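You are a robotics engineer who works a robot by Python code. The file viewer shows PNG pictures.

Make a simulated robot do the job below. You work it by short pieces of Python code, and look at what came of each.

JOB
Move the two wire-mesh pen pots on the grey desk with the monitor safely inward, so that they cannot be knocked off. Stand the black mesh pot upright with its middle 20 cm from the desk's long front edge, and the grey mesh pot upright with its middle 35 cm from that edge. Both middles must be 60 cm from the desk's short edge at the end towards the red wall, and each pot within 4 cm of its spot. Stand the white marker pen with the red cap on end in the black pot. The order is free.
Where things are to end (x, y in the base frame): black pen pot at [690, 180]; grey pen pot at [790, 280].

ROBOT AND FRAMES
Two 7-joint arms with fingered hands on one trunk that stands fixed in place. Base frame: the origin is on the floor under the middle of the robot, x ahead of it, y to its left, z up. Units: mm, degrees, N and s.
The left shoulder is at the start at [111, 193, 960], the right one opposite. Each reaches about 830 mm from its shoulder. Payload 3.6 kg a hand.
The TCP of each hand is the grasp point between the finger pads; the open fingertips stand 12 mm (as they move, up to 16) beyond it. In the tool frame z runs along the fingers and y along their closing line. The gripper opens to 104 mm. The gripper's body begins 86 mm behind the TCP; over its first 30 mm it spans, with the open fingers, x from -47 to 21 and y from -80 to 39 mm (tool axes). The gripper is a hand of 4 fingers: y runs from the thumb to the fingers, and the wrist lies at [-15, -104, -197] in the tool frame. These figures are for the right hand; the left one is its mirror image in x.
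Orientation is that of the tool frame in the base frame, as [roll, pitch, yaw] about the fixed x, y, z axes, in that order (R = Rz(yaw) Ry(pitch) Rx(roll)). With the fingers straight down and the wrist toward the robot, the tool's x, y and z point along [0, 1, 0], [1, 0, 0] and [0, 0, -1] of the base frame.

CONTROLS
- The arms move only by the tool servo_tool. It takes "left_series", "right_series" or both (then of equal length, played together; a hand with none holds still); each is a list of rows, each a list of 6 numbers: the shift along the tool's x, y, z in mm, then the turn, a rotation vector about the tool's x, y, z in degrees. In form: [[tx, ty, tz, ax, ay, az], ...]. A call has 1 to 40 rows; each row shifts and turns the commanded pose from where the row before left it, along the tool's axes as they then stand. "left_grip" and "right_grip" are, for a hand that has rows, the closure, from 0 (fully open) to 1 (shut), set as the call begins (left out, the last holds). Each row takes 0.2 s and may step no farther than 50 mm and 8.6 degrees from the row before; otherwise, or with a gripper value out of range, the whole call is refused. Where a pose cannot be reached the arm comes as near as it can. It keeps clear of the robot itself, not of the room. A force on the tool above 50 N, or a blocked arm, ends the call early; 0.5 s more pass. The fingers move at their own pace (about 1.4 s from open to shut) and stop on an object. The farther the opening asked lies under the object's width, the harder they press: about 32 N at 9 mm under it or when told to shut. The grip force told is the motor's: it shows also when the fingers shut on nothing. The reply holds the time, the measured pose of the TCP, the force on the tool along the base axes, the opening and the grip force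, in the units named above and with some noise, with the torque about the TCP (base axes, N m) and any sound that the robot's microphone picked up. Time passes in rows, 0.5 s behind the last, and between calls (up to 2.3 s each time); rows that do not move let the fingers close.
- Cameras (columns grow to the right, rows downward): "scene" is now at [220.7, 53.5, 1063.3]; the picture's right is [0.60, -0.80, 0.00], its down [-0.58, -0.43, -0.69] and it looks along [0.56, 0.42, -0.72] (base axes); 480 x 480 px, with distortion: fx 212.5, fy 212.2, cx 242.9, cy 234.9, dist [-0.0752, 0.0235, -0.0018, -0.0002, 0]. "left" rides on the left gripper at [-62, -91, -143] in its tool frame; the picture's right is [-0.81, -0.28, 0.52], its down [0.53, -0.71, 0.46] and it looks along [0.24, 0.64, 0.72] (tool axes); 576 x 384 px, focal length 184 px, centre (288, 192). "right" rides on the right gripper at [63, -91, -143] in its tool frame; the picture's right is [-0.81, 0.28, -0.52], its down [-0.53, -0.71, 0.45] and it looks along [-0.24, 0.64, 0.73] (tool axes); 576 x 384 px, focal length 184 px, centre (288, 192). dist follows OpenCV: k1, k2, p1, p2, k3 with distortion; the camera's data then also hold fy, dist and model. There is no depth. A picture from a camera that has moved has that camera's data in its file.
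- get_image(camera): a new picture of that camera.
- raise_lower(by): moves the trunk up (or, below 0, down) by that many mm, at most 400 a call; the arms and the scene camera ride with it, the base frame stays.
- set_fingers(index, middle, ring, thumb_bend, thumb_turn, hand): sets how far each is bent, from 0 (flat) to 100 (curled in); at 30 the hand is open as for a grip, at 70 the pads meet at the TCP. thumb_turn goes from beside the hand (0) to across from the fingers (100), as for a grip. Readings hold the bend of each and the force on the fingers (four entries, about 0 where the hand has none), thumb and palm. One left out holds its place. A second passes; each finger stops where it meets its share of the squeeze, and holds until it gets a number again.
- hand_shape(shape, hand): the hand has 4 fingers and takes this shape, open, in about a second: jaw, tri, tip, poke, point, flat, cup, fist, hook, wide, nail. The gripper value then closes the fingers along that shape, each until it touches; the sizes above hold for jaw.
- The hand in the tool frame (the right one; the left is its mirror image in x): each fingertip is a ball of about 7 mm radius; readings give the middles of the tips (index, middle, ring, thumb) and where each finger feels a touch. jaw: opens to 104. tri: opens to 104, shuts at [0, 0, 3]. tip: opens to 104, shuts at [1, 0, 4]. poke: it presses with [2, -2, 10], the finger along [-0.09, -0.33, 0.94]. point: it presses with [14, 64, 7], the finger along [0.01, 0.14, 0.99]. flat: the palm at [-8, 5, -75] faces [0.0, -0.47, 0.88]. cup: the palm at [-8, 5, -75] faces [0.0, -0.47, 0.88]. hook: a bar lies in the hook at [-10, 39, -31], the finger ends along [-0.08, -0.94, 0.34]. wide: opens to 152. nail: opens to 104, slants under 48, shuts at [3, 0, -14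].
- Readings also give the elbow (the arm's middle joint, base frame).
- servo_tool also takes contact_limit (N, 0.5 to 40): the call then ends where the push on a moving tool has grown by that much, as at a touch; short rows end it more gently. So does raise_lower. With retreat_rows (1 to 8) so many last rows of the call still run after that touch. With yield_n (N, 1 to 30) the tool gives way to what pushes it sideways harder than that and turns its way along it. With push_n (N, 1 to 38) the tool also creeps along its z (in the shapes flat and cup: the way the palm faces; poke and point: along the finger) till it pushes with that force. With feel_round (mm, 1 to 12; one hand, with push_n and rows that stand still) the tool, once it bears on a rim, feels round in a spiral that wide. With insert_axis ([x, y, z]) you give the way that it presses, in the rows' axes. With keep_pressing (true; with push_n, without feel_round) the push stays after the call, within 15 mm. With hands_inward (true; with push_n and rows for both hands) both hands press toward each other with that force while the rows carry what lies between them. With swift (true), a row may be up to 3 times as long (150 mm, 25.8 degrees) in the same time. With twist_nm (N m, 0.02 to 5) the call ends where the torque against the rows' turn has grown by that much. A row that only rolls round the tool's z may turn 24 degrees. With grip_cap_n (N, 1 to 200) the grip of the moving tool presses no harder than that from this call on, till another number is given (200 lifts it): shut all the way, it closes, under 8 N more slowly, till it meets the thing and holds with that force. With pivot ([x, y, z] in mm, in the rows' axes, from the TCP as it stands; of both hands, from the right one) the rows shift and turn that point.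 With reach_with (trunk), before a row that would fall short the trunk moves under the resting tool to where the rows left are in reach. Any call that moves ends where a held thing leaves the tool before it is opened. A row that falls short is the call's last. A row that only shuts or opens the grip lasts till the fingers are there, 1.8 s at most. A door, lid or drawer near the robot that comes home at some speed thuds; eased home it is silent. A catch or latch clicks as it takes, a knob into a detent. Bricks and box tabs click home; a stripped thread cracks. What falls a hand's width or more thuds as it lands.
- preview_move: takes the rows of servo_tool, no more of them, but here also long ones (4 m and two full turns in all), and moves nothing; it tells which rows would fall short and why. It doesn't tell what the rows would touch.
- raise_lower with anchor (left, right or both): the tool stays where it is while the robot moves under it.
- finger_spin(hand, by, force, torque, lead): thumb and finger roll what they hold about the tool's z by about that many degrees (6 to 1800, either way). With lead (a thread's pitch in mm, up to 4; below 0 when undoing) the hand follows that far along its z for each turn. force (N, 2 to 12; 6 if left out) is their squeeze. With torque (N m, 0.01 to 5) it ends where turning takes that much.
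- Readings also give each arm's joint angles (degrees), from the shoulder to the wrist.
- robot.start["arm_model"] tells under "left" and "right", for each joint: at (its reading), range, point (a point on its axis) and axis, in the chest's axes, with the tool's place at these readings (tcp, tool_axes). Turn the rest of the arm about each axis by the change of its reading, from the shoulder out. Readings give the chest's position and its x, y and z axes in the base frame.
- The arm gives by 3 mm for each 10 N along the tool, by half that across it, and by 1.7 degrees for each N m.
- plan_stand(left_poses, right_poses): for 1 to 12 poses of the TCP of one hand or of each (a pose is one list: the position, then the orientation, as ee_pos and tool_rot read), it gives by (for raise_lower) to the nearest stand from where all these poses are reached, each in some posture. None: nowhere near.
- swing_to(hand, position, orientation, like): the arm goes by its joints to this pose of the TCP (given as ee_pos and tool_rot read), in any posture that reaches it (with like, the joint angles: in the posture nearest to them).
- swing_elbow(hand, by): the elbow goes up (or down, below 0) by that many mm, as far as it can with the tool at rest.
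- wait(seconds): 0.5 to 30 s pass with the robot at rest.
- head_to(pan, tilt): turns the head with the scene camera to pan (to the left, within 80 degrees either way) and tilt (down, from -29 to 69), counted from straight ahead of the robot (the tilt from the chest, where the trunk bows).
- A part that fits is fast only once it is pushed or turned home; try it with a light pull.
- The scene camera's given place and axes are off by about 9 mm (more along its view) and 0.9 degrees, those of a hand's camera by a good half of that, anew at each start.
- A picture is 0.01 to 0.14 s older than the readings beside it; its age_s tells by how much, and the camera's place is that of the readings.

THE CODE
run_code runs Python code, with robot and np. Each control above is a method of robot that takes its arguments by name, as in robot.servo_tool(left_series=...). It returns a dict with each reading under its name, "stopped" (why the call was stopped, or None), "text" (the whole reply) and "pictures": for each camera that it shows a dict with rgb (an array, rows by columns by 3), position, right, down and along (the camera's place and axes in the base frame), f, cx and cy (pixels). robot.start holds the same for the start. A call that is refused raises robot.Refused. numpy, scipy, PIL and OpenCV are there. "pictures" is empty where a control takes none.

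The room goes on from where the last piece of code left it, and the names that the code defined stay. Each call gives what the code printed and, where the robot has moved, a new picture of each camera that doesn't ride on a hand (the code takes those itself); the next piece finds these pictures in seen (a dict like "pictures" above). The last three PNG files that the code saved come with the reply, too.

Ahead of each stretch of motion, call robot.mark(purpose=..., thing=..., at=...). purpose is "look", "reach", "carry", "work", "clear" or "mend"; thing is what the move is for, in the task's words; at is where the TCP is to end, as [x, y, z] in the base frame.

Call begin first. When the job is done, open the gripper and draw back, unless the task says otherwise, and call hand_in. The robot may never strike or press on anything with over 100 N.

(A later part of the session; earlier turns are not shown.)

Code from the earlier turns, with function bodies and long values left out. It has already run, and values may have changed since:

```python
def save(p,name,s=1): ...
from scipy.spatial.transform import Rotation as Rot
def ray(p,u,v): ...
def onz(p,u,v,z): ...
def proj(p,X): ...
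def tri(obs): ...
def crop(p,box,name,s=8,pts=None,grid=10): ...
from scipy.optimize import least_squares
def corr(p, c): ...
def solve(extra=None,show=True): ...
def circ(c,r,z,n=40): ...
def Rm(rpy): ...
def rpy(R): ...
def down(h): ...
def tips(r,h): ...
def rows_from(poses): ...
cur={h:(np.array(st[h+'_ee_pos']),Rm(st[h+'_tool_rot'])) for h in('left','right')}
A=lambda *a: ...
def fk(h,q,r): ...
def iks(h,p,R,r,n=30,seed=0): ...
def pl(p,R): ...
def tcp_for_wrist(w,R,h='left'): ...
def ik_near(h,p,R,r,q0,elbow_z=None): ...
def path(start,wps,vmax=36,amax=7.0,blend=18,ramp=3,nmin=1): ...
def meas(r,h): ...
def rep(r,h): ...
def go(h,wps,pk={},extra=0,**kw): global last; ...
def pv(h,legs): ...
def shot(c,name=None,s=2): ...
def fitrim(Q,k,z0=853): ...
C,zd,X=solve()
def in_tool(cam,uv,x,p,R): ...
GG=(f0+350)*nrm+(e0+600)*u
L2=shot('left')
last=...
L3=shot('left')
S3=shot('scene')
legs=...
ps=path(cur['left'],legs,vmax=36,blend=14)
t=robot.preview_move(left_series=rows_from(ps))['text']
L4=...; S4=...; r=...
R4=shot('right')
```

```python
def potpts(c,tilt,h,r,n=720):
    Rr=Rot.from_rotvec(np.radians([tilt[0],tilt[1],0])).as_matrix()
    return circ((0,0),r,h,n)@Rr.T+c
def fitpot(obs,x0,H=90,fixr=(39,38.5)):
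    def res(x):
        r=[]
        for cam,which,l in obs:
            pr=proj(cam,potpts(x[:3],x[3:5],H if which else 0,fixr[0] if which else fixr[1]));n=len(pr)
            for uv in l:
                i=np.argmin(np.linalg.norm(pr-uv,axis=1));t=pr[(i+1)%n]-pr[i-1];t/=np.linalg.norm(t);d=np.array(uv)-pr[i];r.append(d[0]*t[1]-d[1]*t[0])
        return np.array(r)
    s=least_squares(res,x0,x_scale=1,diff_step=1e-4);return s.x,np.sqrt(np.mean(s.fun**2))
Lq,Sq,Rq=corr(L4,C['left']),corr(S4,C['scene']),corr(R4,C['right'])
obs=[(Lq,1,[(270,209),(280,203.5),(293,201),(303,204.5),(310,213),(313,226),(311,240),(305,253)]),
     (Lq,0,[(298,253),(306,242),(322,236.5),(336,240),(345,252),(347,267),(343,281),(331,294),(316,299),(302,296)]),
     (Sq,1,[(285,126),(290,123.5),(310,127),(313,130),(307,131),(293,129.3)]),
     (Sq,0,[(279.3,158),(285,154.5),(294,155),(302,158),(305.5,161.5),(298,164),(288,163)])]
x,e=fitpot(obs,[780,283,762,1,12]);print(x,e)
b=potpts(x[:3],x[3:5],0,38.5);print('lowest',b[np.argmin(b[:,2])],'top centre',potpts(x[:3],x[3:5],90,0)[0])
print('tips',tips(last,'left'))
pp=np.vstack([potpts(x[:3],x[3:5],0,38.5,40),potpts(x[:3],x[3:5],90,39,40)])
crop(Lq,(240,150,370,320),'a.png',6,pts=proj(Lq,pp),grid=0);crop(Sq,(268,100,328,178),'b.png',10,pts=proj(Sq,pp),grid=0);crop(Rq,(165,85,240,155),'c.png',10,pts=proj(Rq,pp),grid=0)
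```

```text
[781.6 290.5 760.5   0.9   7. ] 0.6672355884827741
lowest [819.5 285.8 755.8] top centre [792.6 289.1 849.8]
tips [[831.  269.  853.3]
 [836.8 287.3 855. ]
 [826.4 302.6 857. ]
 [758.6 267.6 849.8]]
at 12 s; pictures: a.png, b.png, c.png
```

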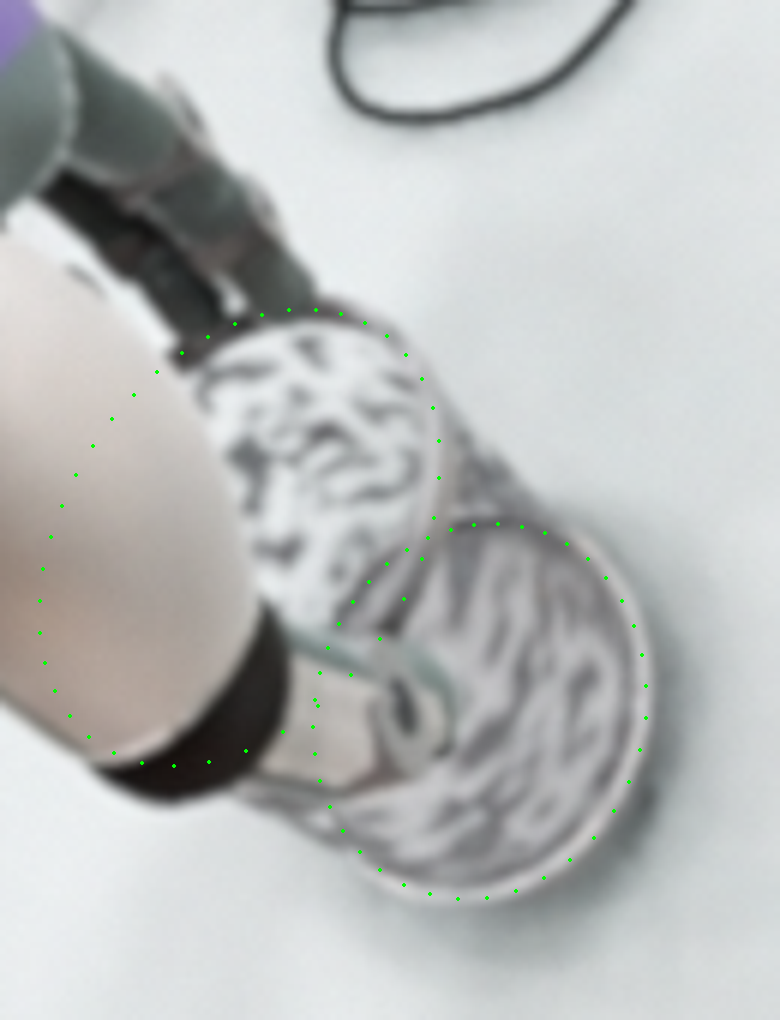

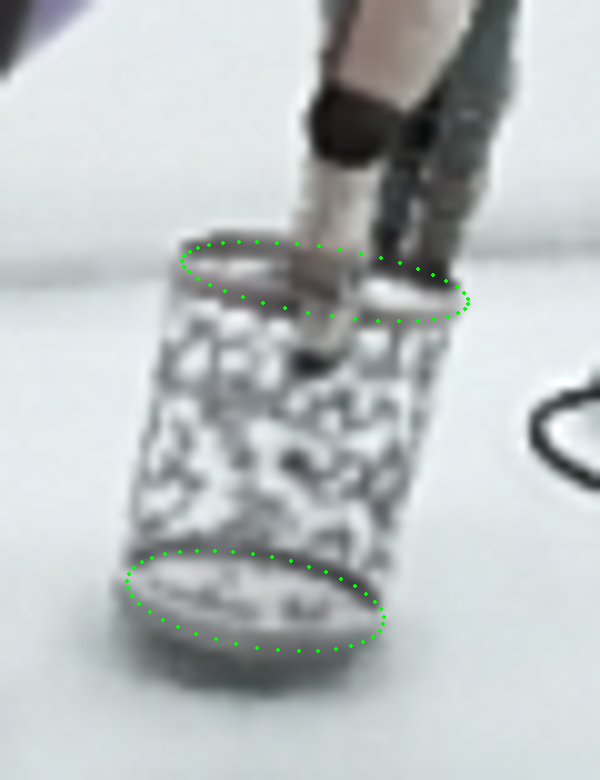

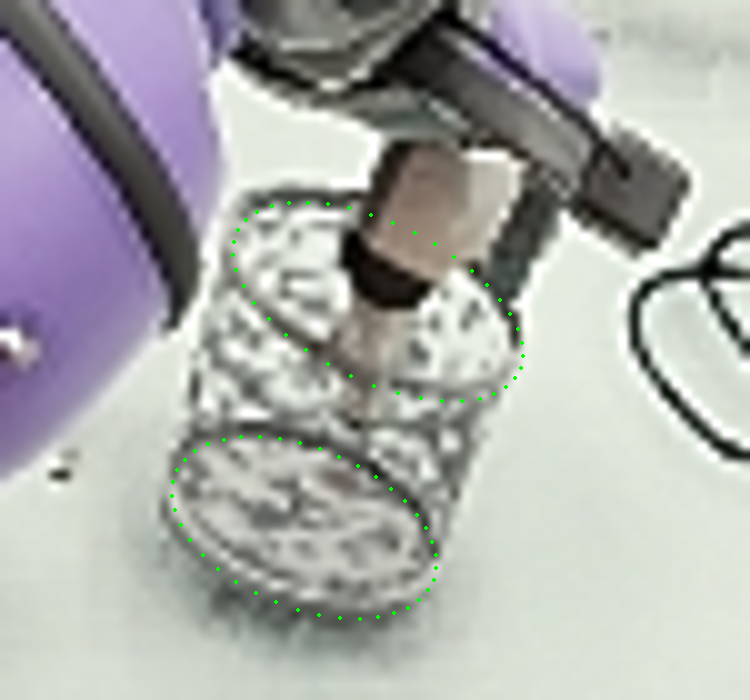

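```python
robot.mark(purpose='mend',thing='grey mesh pen pot',at=[790,275,855])
r=robot.set_fingers(thumb_bend=30,hand='left');last=r;rep(r,'left')
L5=shot('left');S5=shot('scene')
crop(L5,(240,150,370,320),'a.png',6,grid=0);crop(S5,(268,100,328,178),'b.png',10,grid=0)
```

```text
t 13.5 stopped None
  ee_pos [789.1, 276.7, 837.7]
  tool_rot [180.0, -0.2, 94.9]
  ft_force [-0.1, -0.2, 0.5]
  moment [0.04, -0.1, -0.04]
  width 76.2
  grasp_force 0.1
  bend [46.0, 40.0, 49.0, 34.0, 99.0]
  finger forces [0.0, 0.9, 1.1, 0.0, 0.1, 0.1]
  fingertips [[-6.1, 37.9, 3.7], [11.7, 45.2, 2.3], [27.8, 34.4, 0.2], [2.1, -52.5, 3.3]]
  joint angles [122.9, 22.2, -41.7, 40.1, 41.1, -75.3, 11.1]
  elbow [409.0, 293.1, 945.2]
  left_mean force [-0.05, -0.17, 2.9]
  left_touch [None, [16.1, 43.5, 2.7], [23.0, 49.4, -10.1], None]
  right_mean force [-0.12, -0.34, -0.12]
  chest [95.4, -0.9, 974.2] cmd [790.5 276.5 838. ] [180.   0.  95.]
at 13 s; pictures: scene, a.png, b.png
```

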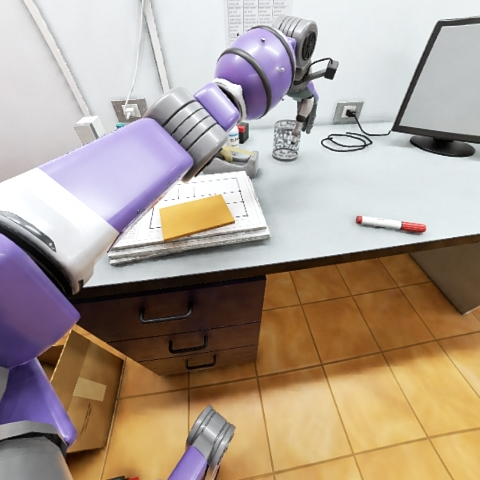

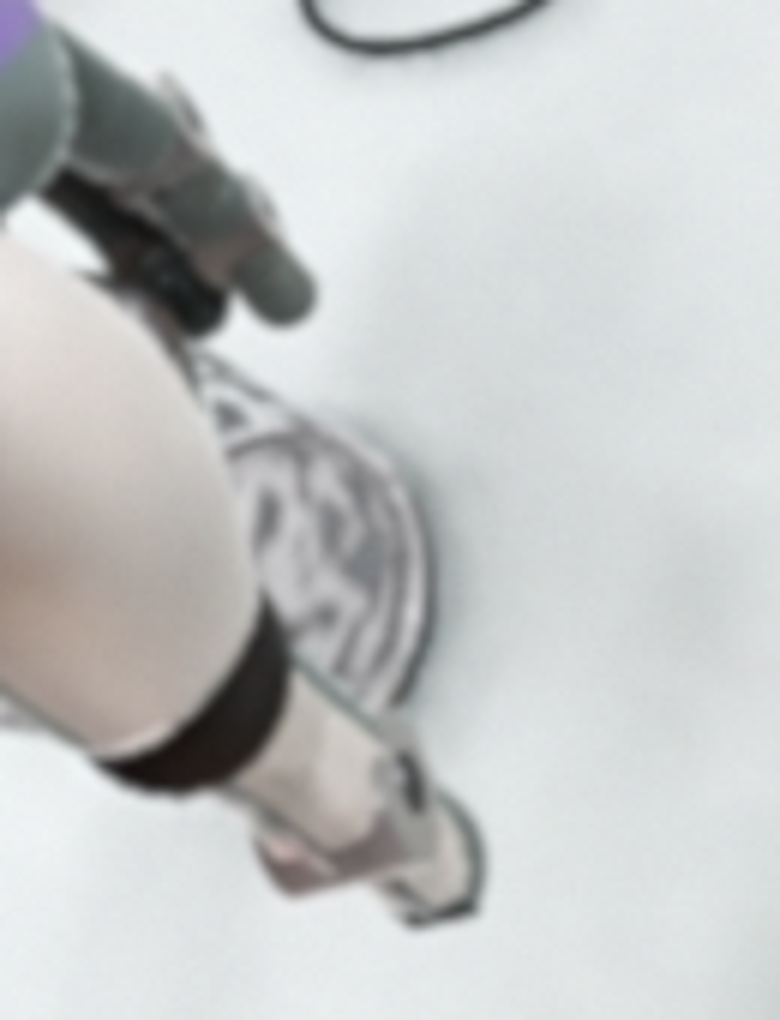

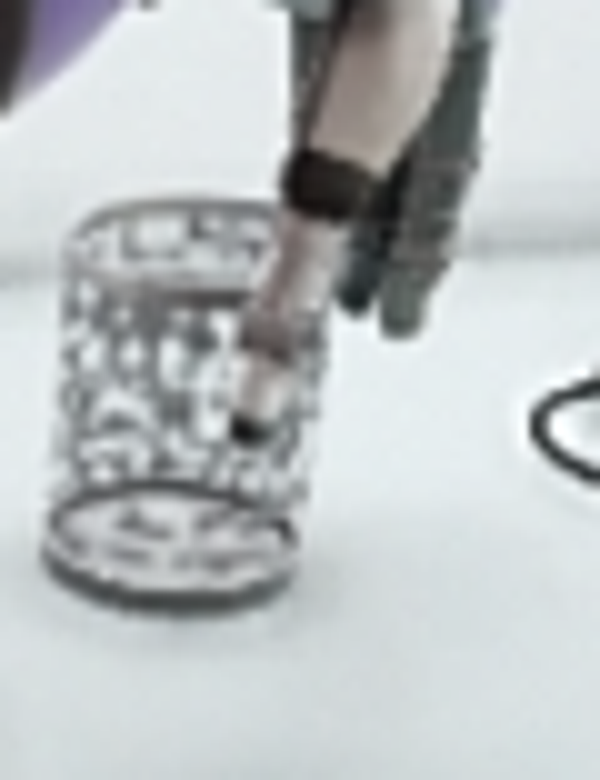

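```python
L5=shot('left');S5=shot('scene');R5=shot('right')
crop(L5,(220,170,340,290),'a.png',8);crop(S5,(262,105,328,170),'b.png',14);crop(R5,(160,80,240,150),'c.png',12)
print(tips(last,'left'))
```

```text
[[827.4 273.9 834. ]
 [833.1 292.2 835.4]
 [821.  307.3 837.6]
 [736.6 274.3 834.4]]
at 13 s; pictures: a.png, b.png, c.png
```

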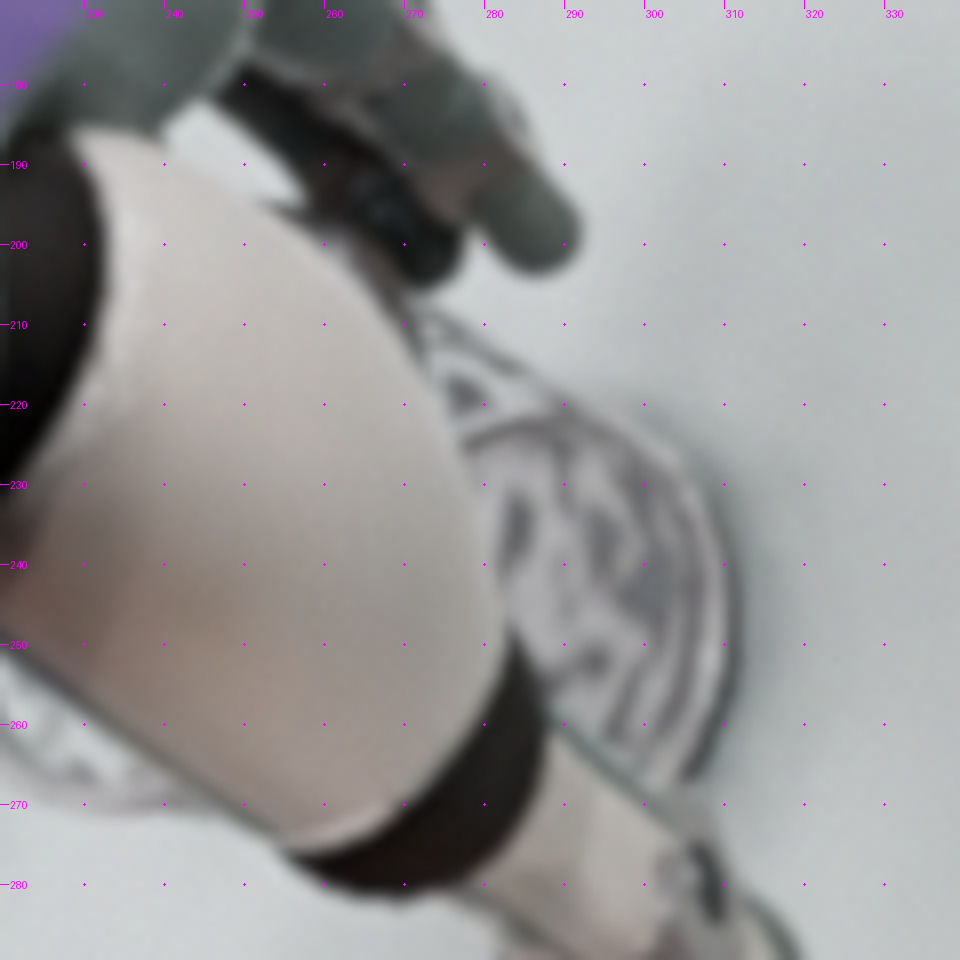

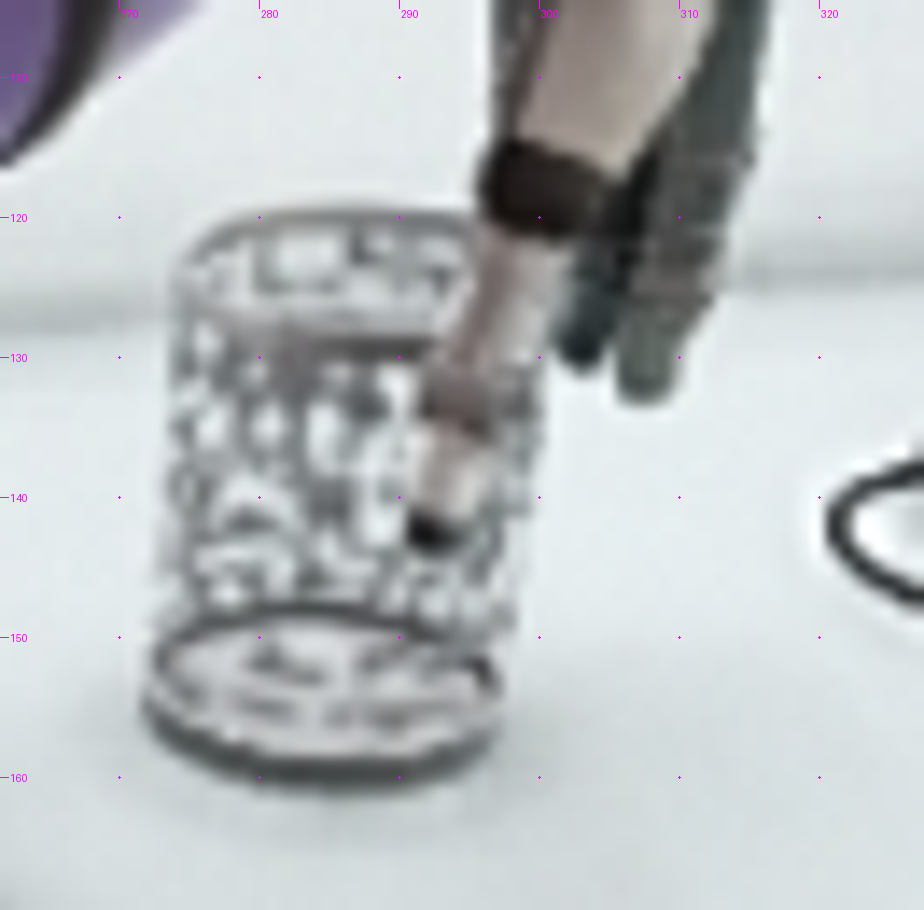

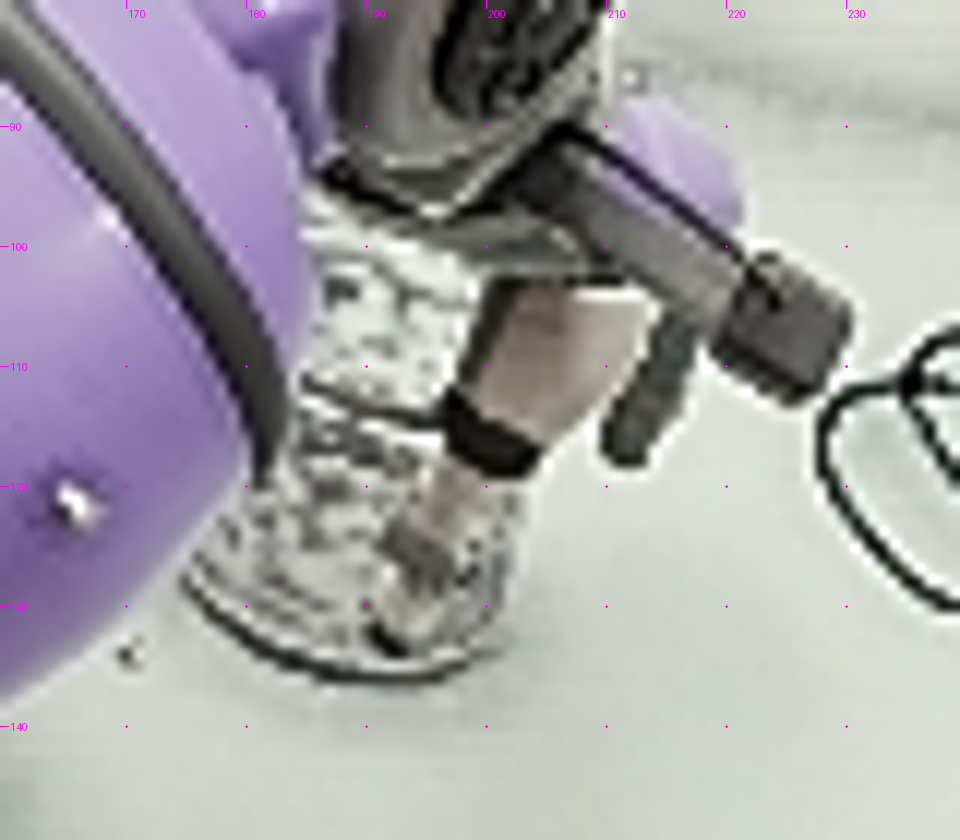

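```python
Lq,Sq,Rq=corr(L5,C['left']),corr(S5,C['scene']),corr(R5,C['right'])
obs=[(Lq,1,[(262,200),(268,206),(272,213),(222,265),(228,269.5),(237,270.3)]),
     (Lq,0,[(278,224.7),(288,222.3),(298,225),(305,232),(309,246),(307.5,258),(304,266)]),
     (Sq,1,[(274,124.5),(278,120.7),(286,119.5),(294,120.3),(278,127.8),(288,129.2)]),
     (Sq,0,[(272.3,153),(276,149.3),(283,148),(291,149.5),(296.5,153.5),(293,157.5),(285,158.7),(277,157)])]
x,e=fitpot(obs,[795,320,754,0,0]);print(x,e)
pp=np.vstack([potpts(x[:3],x[3:5],0,38.5,40),potpts(x[:3],x[3:5],90,39,40)])
crop(Lq,(200,170,340,290),'a.png',6,pts=proj(Lq,pp),grid=0);crop(Sq,(262,105,328,170),'b.png',10,pts=proj(Sq,pp),grid=0);crop(Rq,(160,80,240,150),'c.png',10,pts=proj(Rq,pp),grid=0)
p,R=meas(last,'left');print('in tool',R.T@(potpts(x[:3],x[3:5],90,0)[0]-p))
```

```text
[808.5 331.7 754.4   2.3  -1.4] 0.7734040334738513
in tool [49.8 21.5 -6.4]
at 13 s; pictures: a.png, b.png, c.png
```

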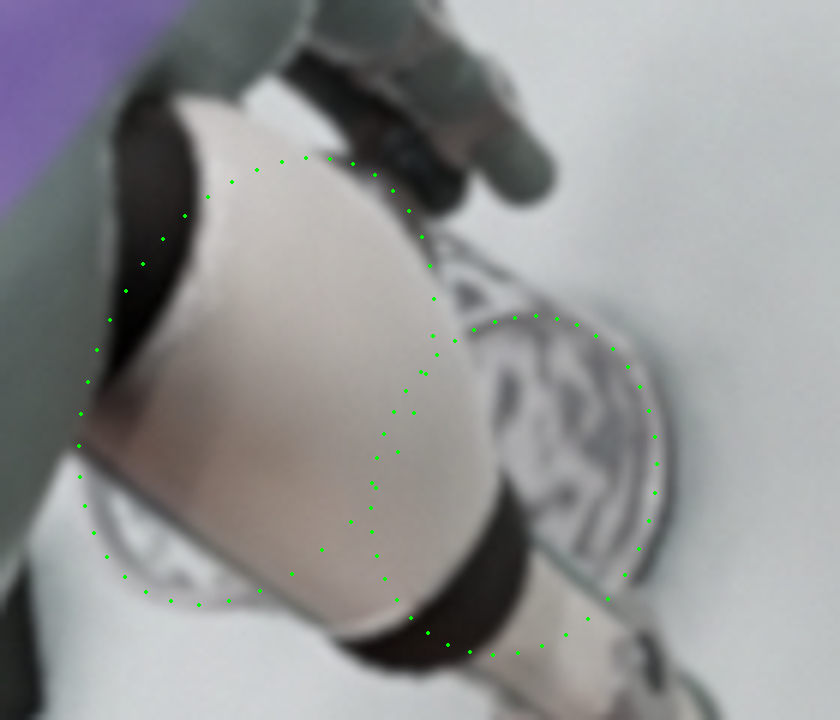

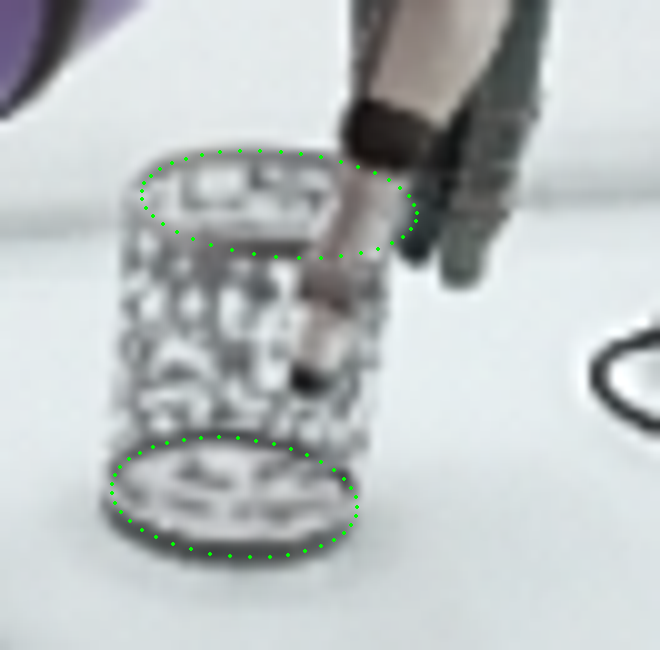

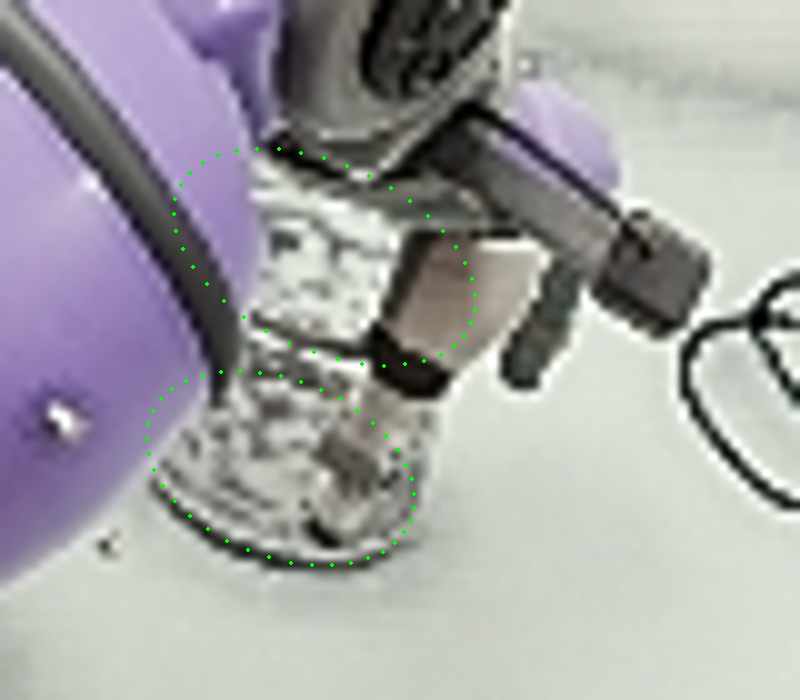

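```python
def ori(h,pitch=0,roll=0):
    # pitch>0: fingers lean ahead along the heading; roll: about the closing line
    return down(h)@Rot.from_euler('x',-pitch,degrees=True).as_matrix()@Rot.from_euler('y',roll,degrees=True).as_matrix()
print(ori(0,10)[:,2]*100)
for pt in(0,4,6,8,10):
    legs=[(A(790.5,276.5,868),down(5)),(A(809,327,868),ori(10,pt)),(A(809,327,825),ori(10,pt))]
    print(pt,robot.preview_move(left_series=rows_from([cur['left']]+legs))['text'][:330])
```

```text
[ 17.4   0.  -98.5]
0 left hand would fall short: row 2, 3 (row 2: the arm is stretched; short by 23.0 mm and 2.0 degrees; the last pose is in reach with the trunk moved by -50.0 mm; with reach_with the robot looks for a place from which the rows are in reach)
left fingertips at the last pose, as now bent (base frame): [[846.0, 328.0, 821.0], [851.0,
4 every row is in reach
left fingertips at the last pose, as now bent (base frame): [[847.0, 328.0, 823.0], [851.0, 346.0, 825.0], [837.0, 361.0, 827.0], [756.0, 320.0, 818.0]]
6 every row is in reach
left fingertips at the last pose, as now bent (base frame): [[847.0, 328.0, 825.0], [851.0, 346.0, 826.0], [837.0, 361.0, 828.0], [756.0, 320.0, 816.0]]
8 every row is in reach
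left fingertips at the last pose, as now bent (base frame): [[847.0, 328.0, 826.0], [851.0, 346.0, 828.0], [837.0, 361.0, 830.0], [756.0, 320.0, 814.0]]
10 every row is in reach
left fingertips at the last pose, as now bent (base frame): [[846.0, 328.0, 827.0], [851.0, 346.0, 830.0], [837.0, 361.0, 831.0], [757.0, 320.0, 813.0]]
at 13 s; pictures: scene
```

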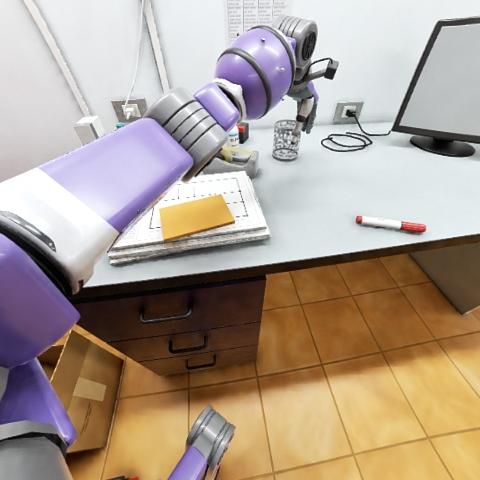

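```python
robot.mark(purpose='mend',thing='grey mesh pen pot',at=[809,327,868])
r=go('left',[(A(790.5,276.5,868),down(5))],pk=dict(vmax=10,ramp=1))
if max(r['left_finger forces'])<0.5:
    r=go('left',[(A(810,327,870),ori(10,6))],pk=dict(vmax=20,ramp=1),left_grip=0.0)
L6=shot('left');S6=shot('scene');R6=shot('right')
crop(L6,(240,180,380,320),'a.png',7);crop(S6,(262,105,328,170),'b.png',14);crop(R6,(160,80,240,150),'c.png',12)
```

```text
t 14.8 stopped None
  ee_pos [788.4, 275.2, 868.3]
  tool_rot [-179.9, -0.1, 94.9]
  ft_force [0.0, -0.1, -0.3]
  moment [-0.05, 0.0, -0.02]
  width 81.8
  grasp_force 0.1
  bend [46.0, 40.0, 49.0, 35.0, 99.0]
  finger forces [0.0, 0.0, 0.0, 0.0, 0.0, 0.1]
  fingertips [[-6.1, 37.9, 3.7], [11.7, 45.2, 2.3], [27.8, 34.4, 0.2], [2.7, -58.9, 1.1]]
  joint angles [127.2, 20.6, -41.4, 36.2, 40.9, -77.1, 9.4]
  elbow [408.6, 283.6, 969.0]
  left joints allow a turn about the tool's z of [20.0, -40.0]
  chest [95.6, -0.8, 974.1] cmd [790.5 276.5 868. ] [180.   0.  95.]
t 16.1 stopped None
  ee_pos [808.0, 326.8, 870.9]
  tool_rot [174.0, 0.0, 100.1]
  ft_force [-0.3, 0.1, -0.5]
  moment [0.03, 0.01, -0.02]
  width 97.8
  grasp_force 0.1
  bend [32.0, 30.0, 30.0, 33.0, 97.0]
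  finger forces [0.0, 0.0, 0.0, 0.0, 0.0, 0.1]
  fingertips [[-5.9, 56.1, 4.0], [11.0, 58.9, 2.9], [28.1, 59.8, 0.4], [0.4, -59.1, 2.0]]
  joint angles [128.0, 22.4, -40.5, 31.0, 38.2, -68.5, 9.2]
  elbow [408.2, 293.2, 971.7]
  left joints allow a turn about the tool's z of [10.0, -30.0]
  chest [95.6, -0.9, 974.1] cmd [810. 327. 870.] [174.   0. 100.]
at 18 s; pictures: scene, a.png, b.png, c.png
```

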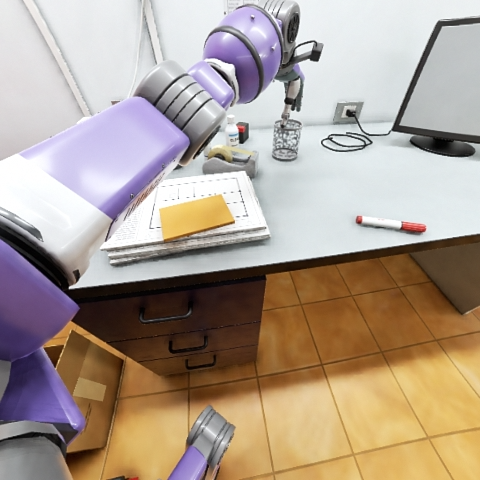

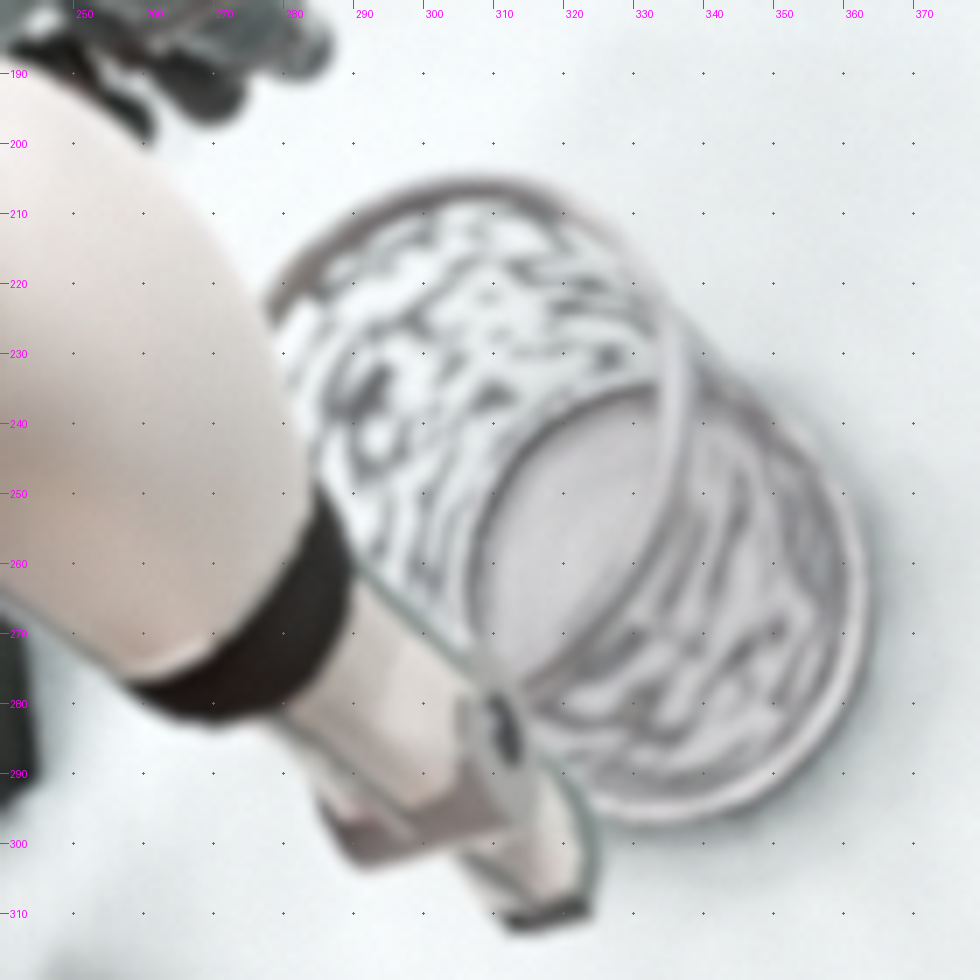

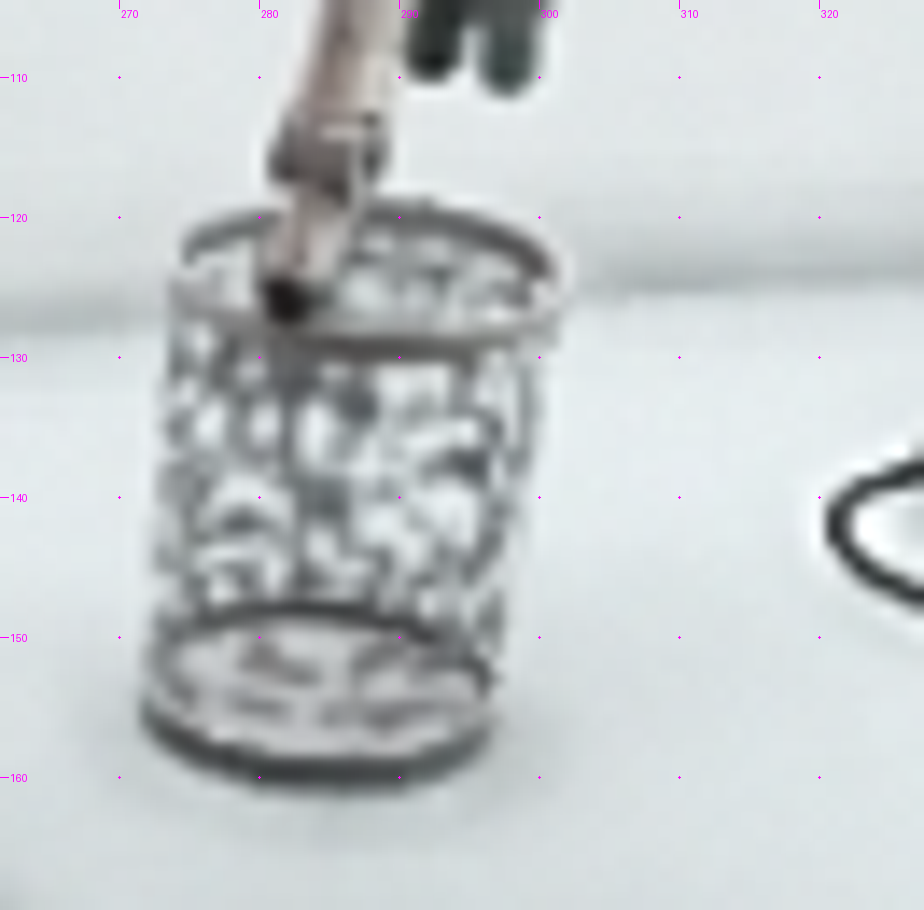

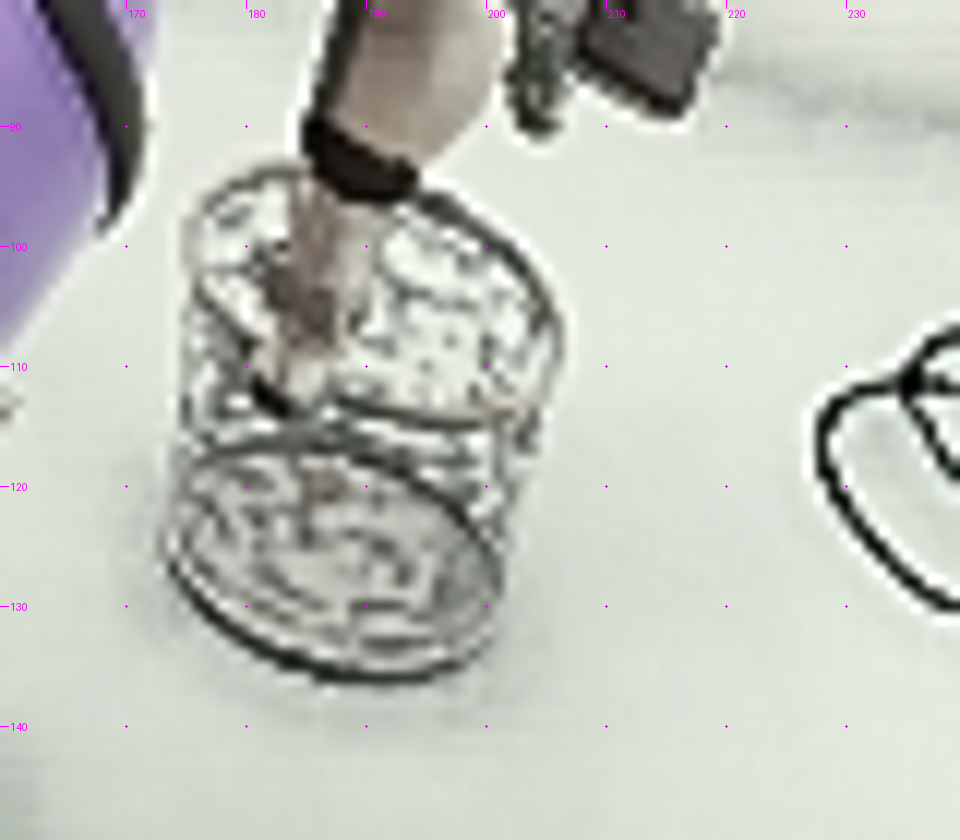

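```python
Lq,Sq,Rq=corr(L6,C['left']),corr(S6,C['scene']),corr(R6,C['right'])
obs=[(Lq,1,[(279,222),(290,211.5),(307,206),(320,209),(330,218),(336,233),(335,250),(328,266),(317,278)]),
     (Lq,0,[(306.5,265),(310,247),(320,238),(333,234.7),(348,239),(358,250),(362,265),(357,283),(345,293),(333,295.3)])]
print(fitpot(obs,[808,330,754,0,0]))
obs+=[(Sq,1,[(274,124.5),(278,120.7),(290,119.7),(297,121.5),(301,125),(296,128.5),(288,129.2)]),
     (Sq,0,[(272.3,153),(276,149.3),(283,148),(291,149.5),(296.5,153.5),(293,157.5),(285,158.7),(277,157)]),
     (Rq,1,[(175.3,99),(178,95),(183,93.6),(196,96.3),(203,102),(206,108),(203,113.5),(197,114.7),(189,113.3)]),
     (Rq,0,[(174,123),(178,117.7),(186,116.3),(195,119.5),(201,127),(198,133.5),(191,135),(181,132)])]
x,e=fitpot(obs,[808,330,754,0,0]);print(x,e)
print(fitpot(obs[2:],[808,330,754,0,0]))
# the first grip, seen again: where the rim was in the tool frame
```

```text
(array([807.6, 331. , 756.9,   0.7,  -2.2]), np.float64(0.405532896865049))
[807.5 331.3 756.9   0.6  -2.2] 0.5345063472059418
(array([810.5, 333.8, 754.4,   0.1,  -1.8]), np.float64(0.38921709319290837))
at 18 s; pictures: none, as the robot has not moved
```

```python
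robot.mark(purpose='mend',thing='grey mesh pen pot',at=[809,326,826])
r=go('left',[(A(811,326.6,825),ori(10,6))],pk=dict(vmax=12,ramp=1))
if not r['stopped'] and max(r['left_finger forces'])<2:
    r=robot.servo_tool(left_series=[[0]*6],left_grip=1.0,grip_cap_n=16);last=r;rep(r,'left')
    L7=shot('left')
    r=go('left',[(A(811,326.6,833),ori(10,6))],pk=dict(vmax=6,ramp=0))
    L8=shot('left')
    crop(L7,(240,170,380,310),'a.png',6);crop(L8,(240,170,380,310),'b.png',6)
```

```text
t 20.4 stopped None
  ee_pos [809.1, 327.0, 825.9]
  tool_rot [173.9, -0.1, 100.0]
  ft_force [0.7, 0.2, 0.5]
  moment [0.01, -0.04, 0.01]
  width 97.8
  grasp_force 0.0
  bend [31.0, 30.0, 30.0, 33.0, 97.0]
  finger forces [0.5, 0.1, 0.0, 0.0, 0.0, 0.0]
  fingertips [[-5.9, 56.1, 4.0], [11.0, 58.9, 2.9], [28.1, 59.8, 0.4], [0.4, -59.1, 2.0]]
  joint angles [121.7, 23.9, -39.9, 35.5, 37.6, -65.8, 11.2]
  elbow [404.5, 304.5, 935.7]
  left_touch [[-7.4, 40.3, -18.2], None, None, None]
  left joints allow a turn about the tool's z of [10.0, -30.0]
  chest [95.5, -0.9, 974.2] cmd [811.  326.6 825. ] [174.   0. 100.]
t 22.1 stopped None
  ee_pos [808.8, 327.0, 826.1]
  tool_rot [174.0, -0.1, 100.1]
  ft_force [-0.2, 1.4, -0.2]
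  moment [-0.01, 0.13, 0.04]
  width 75.3
  grasp_force 16.1
  bend [40.0, 39.0, 43.0, 43.0, 99.0]
  finger forces [6.2, 3.3, 0.1, 0.1, 9.8, 0.1]
  fingertips [[-6.8, 45.8, 4.2], [11.5, 47.4, 4.0], [27.6, 42.2, 0.5], [-0.3, -42.8, 2.9]]
  joint angles [121.8, 23.8, -40.0, 35.4, 37.6, -65.9, 11.2]
  elbow [405.7, 303.9, 939.6]
  left_mean force [0.06, -0.05, -0.03]
  left_touch [[-7.0, 41.4, -17.7], [10.6, 41.5, 3.9], None, [-1.0, -37.1, 4.5]]
  right_mean force [-0.13, 0.18, -0.23]
  left joints allow a turn about the tool's z of [10.0, -30.0]
  chest [95.4, -0.8, 974.2] cmd [811.  326.6 825. ] [174.   0. 100.]
t 22.9 stopped None
  ee_pos [809.8, 326.9, 832.8]
  tool_rot [174.0, -0.1, 100.1]
  ft_force [0.1, -0.4, -0.7]
  moment [0.02, 0.0, 0.02]
  width 71.9
  grasp_force 15.6
  bend [40.0, 39.0, 44.0, 45.0, 99.0]
  finger forces [10.2, 5.1, 0.2, 0.0, 15.2, 0.1]
  fingertips [[-6.8, 45.8, 4.2], [11.5, 47.4, 4.0], [27.6, 42.2, 0.5], [0.3, -41.4, 3.5]]
  joint angles [122.8, 23.5, -39.8, 34.4, 37.6, -66.2, 10.7]
  elbow [406.0, 298.5, 942.6]
  left_touch [[-7.2, 43.0, -19.2], [11.0, 42.2, 2.3], None, [-1.1, -37.3, 4.7]]
  left joints allow a turn about the tool's z of [10.0, -30.0]
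  chest [95.7, -0.7, 974.1] cmd [811.  326.6 833. ] [174.   0. 100.]
at 23 s; pictures: scene, a.png, b.png
```

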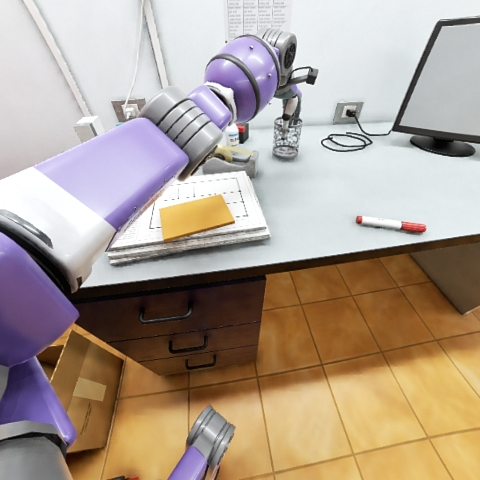

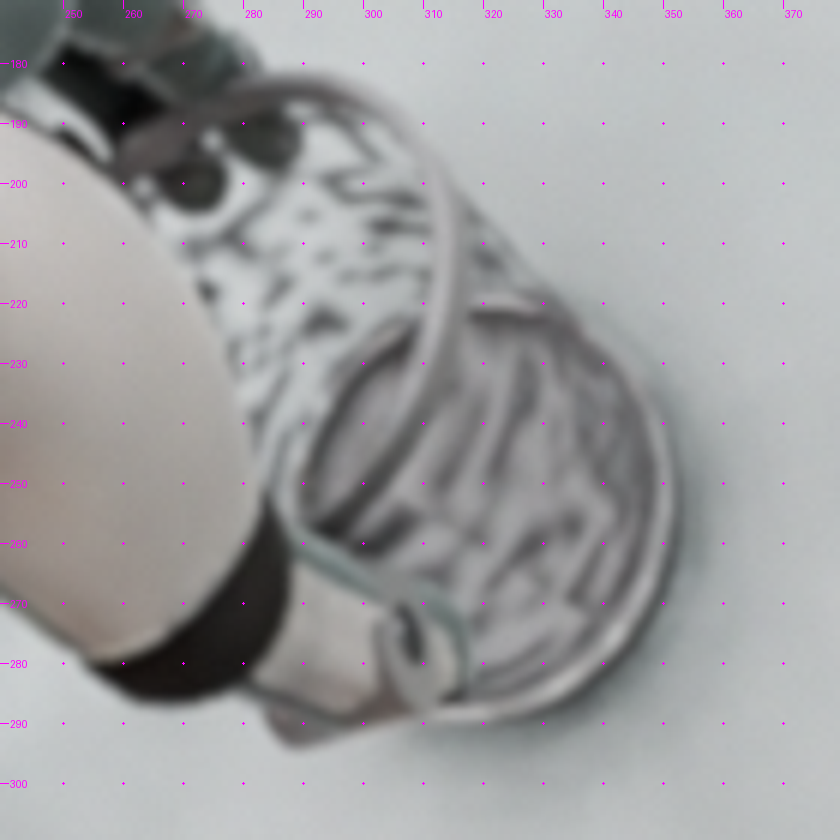

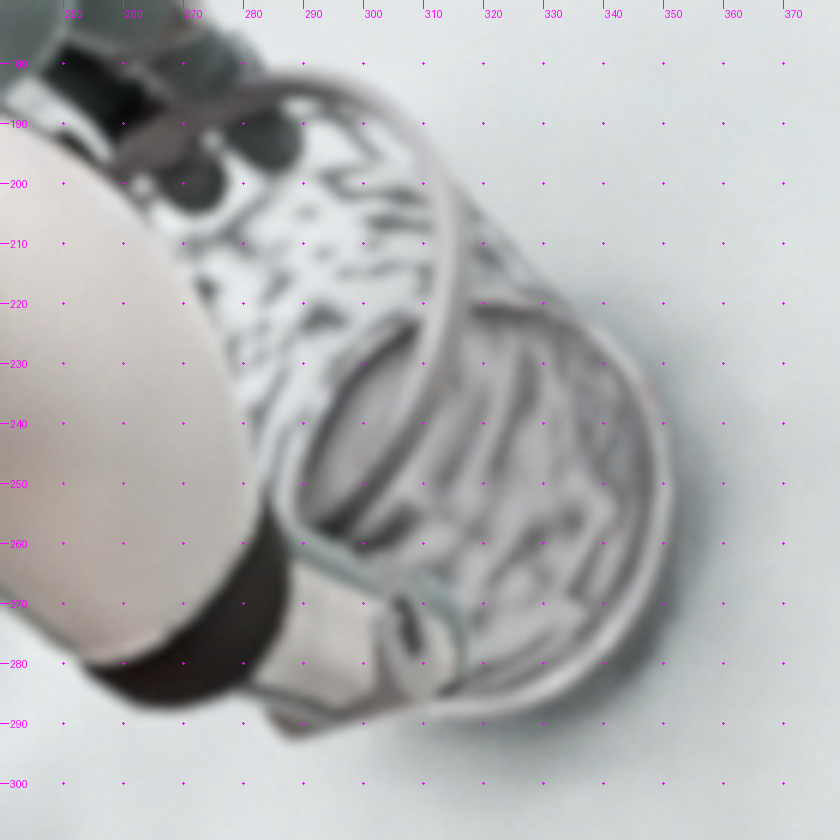

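```python
robot.mark(purpose='carry',thing='grey mesh pen pot',at=[792,276,826])
L8b=shot('left')
r=go('left',[(A(793.3,276.3,833),ori(10,6))],pk=dict(vmax=16,ramp=1))
L9=shot('left')
r=go('left',[(A(793.3,276.3,822),ori(10,6))],pk=dict(vmax=3,ramp=0),contact_limit=2.5)
L10=shot('left');S10=shot('scene')
crop(L8b,(240,170,380,310),'a.png',6);crop(L9,(240,170,380,310),'b.png',6);crop(L10,(240,170,380,310),'c.png',6)
```

```text
t 24.1 stopped None
  ee_pos [792.0, 276.1, 832.2]
  tool_rot [174.0, -0.2, 100.1]
  ft_force [0.1, 0.4, -1.0]
  moment [0.0, 0.01, 0.04]
  width 71.9
  grasp_force 16.4
  bend [40.0, 39.0, 44.0, 45.0, 99.0]
  finger forces [10.1, 5.1, 0.3, 0.0, 15.2, 0.0]
  fingertips [[-6.8, 45.8, 4.2], [11.5, 47.4, 4.0], [27.6, 42.2, 0.5], [0.3, -41.4, 3.5]]
  joint angles [117.9, 26.3, -43.9, 52.7, 36.9, -73.7, 23.3]
  elbow [399.2, 313.4, 918.9]
  left_touch [[-7.8, 42.8, -18.7], [10.9, 42.2, 3.6], None, [-0.5, -37.0, 3.3]]
  left joints allow a turn about the tool's z of [40.0, -50.0]
  chest [96.5, -1.0, 972.7] cmd [793.3 276.3 833. ] [174.   0. 100.]
t 25.6 stopped stopped in row 4 (left hand): the force on the tool changed by as much as was asked; the commanded pose now lies on the row's line, as far along as the tool got
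  ee_pos [791.0, 275.5, 825.6]
  tool_rot [174.1, -0.1, 100.0]
  ft_force [0.1, 0.5, 0.0]
  moment [0.03, 0.01, -0.04]
  width 71.9
  grasp_force 15.9
  bend [40.0, 39.0, 44.0, 45.0, 99.0]
  finger forces [10.4, 5.2, 0.2, 0.1, 15.2, 0.1]
  fingertips [[-6.8, 45.8, 4.2], [11.5, 47.4, 4.0], [27.6, 42.2, 0.5], [0.3, -41.4, 3.5]]
  joint angles [117.0, 26.4, -43.7, 53.2, 36.8, -73.3, 23.5]
  elbow [400.5, 313.1, 914.0]
  left_touch [[-7.3, 42.6, -19.7], [10.7, 41.9, 3.8], None, [-0.9, -37.1, 3.8]]
  left joints allow a turn about the tool's z of [40.0, -50.0]
  stopped in row 4 (left hand) the force on the tool changed by as much as was asked; the commanded pose now lies on the row's line, as far along as the tool got
  chest [96.3, -1.1, 972.7] cmd [791.  275.5 825.6] [174.1  -0.1 100. ]
at 26 s; pictures: scene, a.png, b.png, c.png
```

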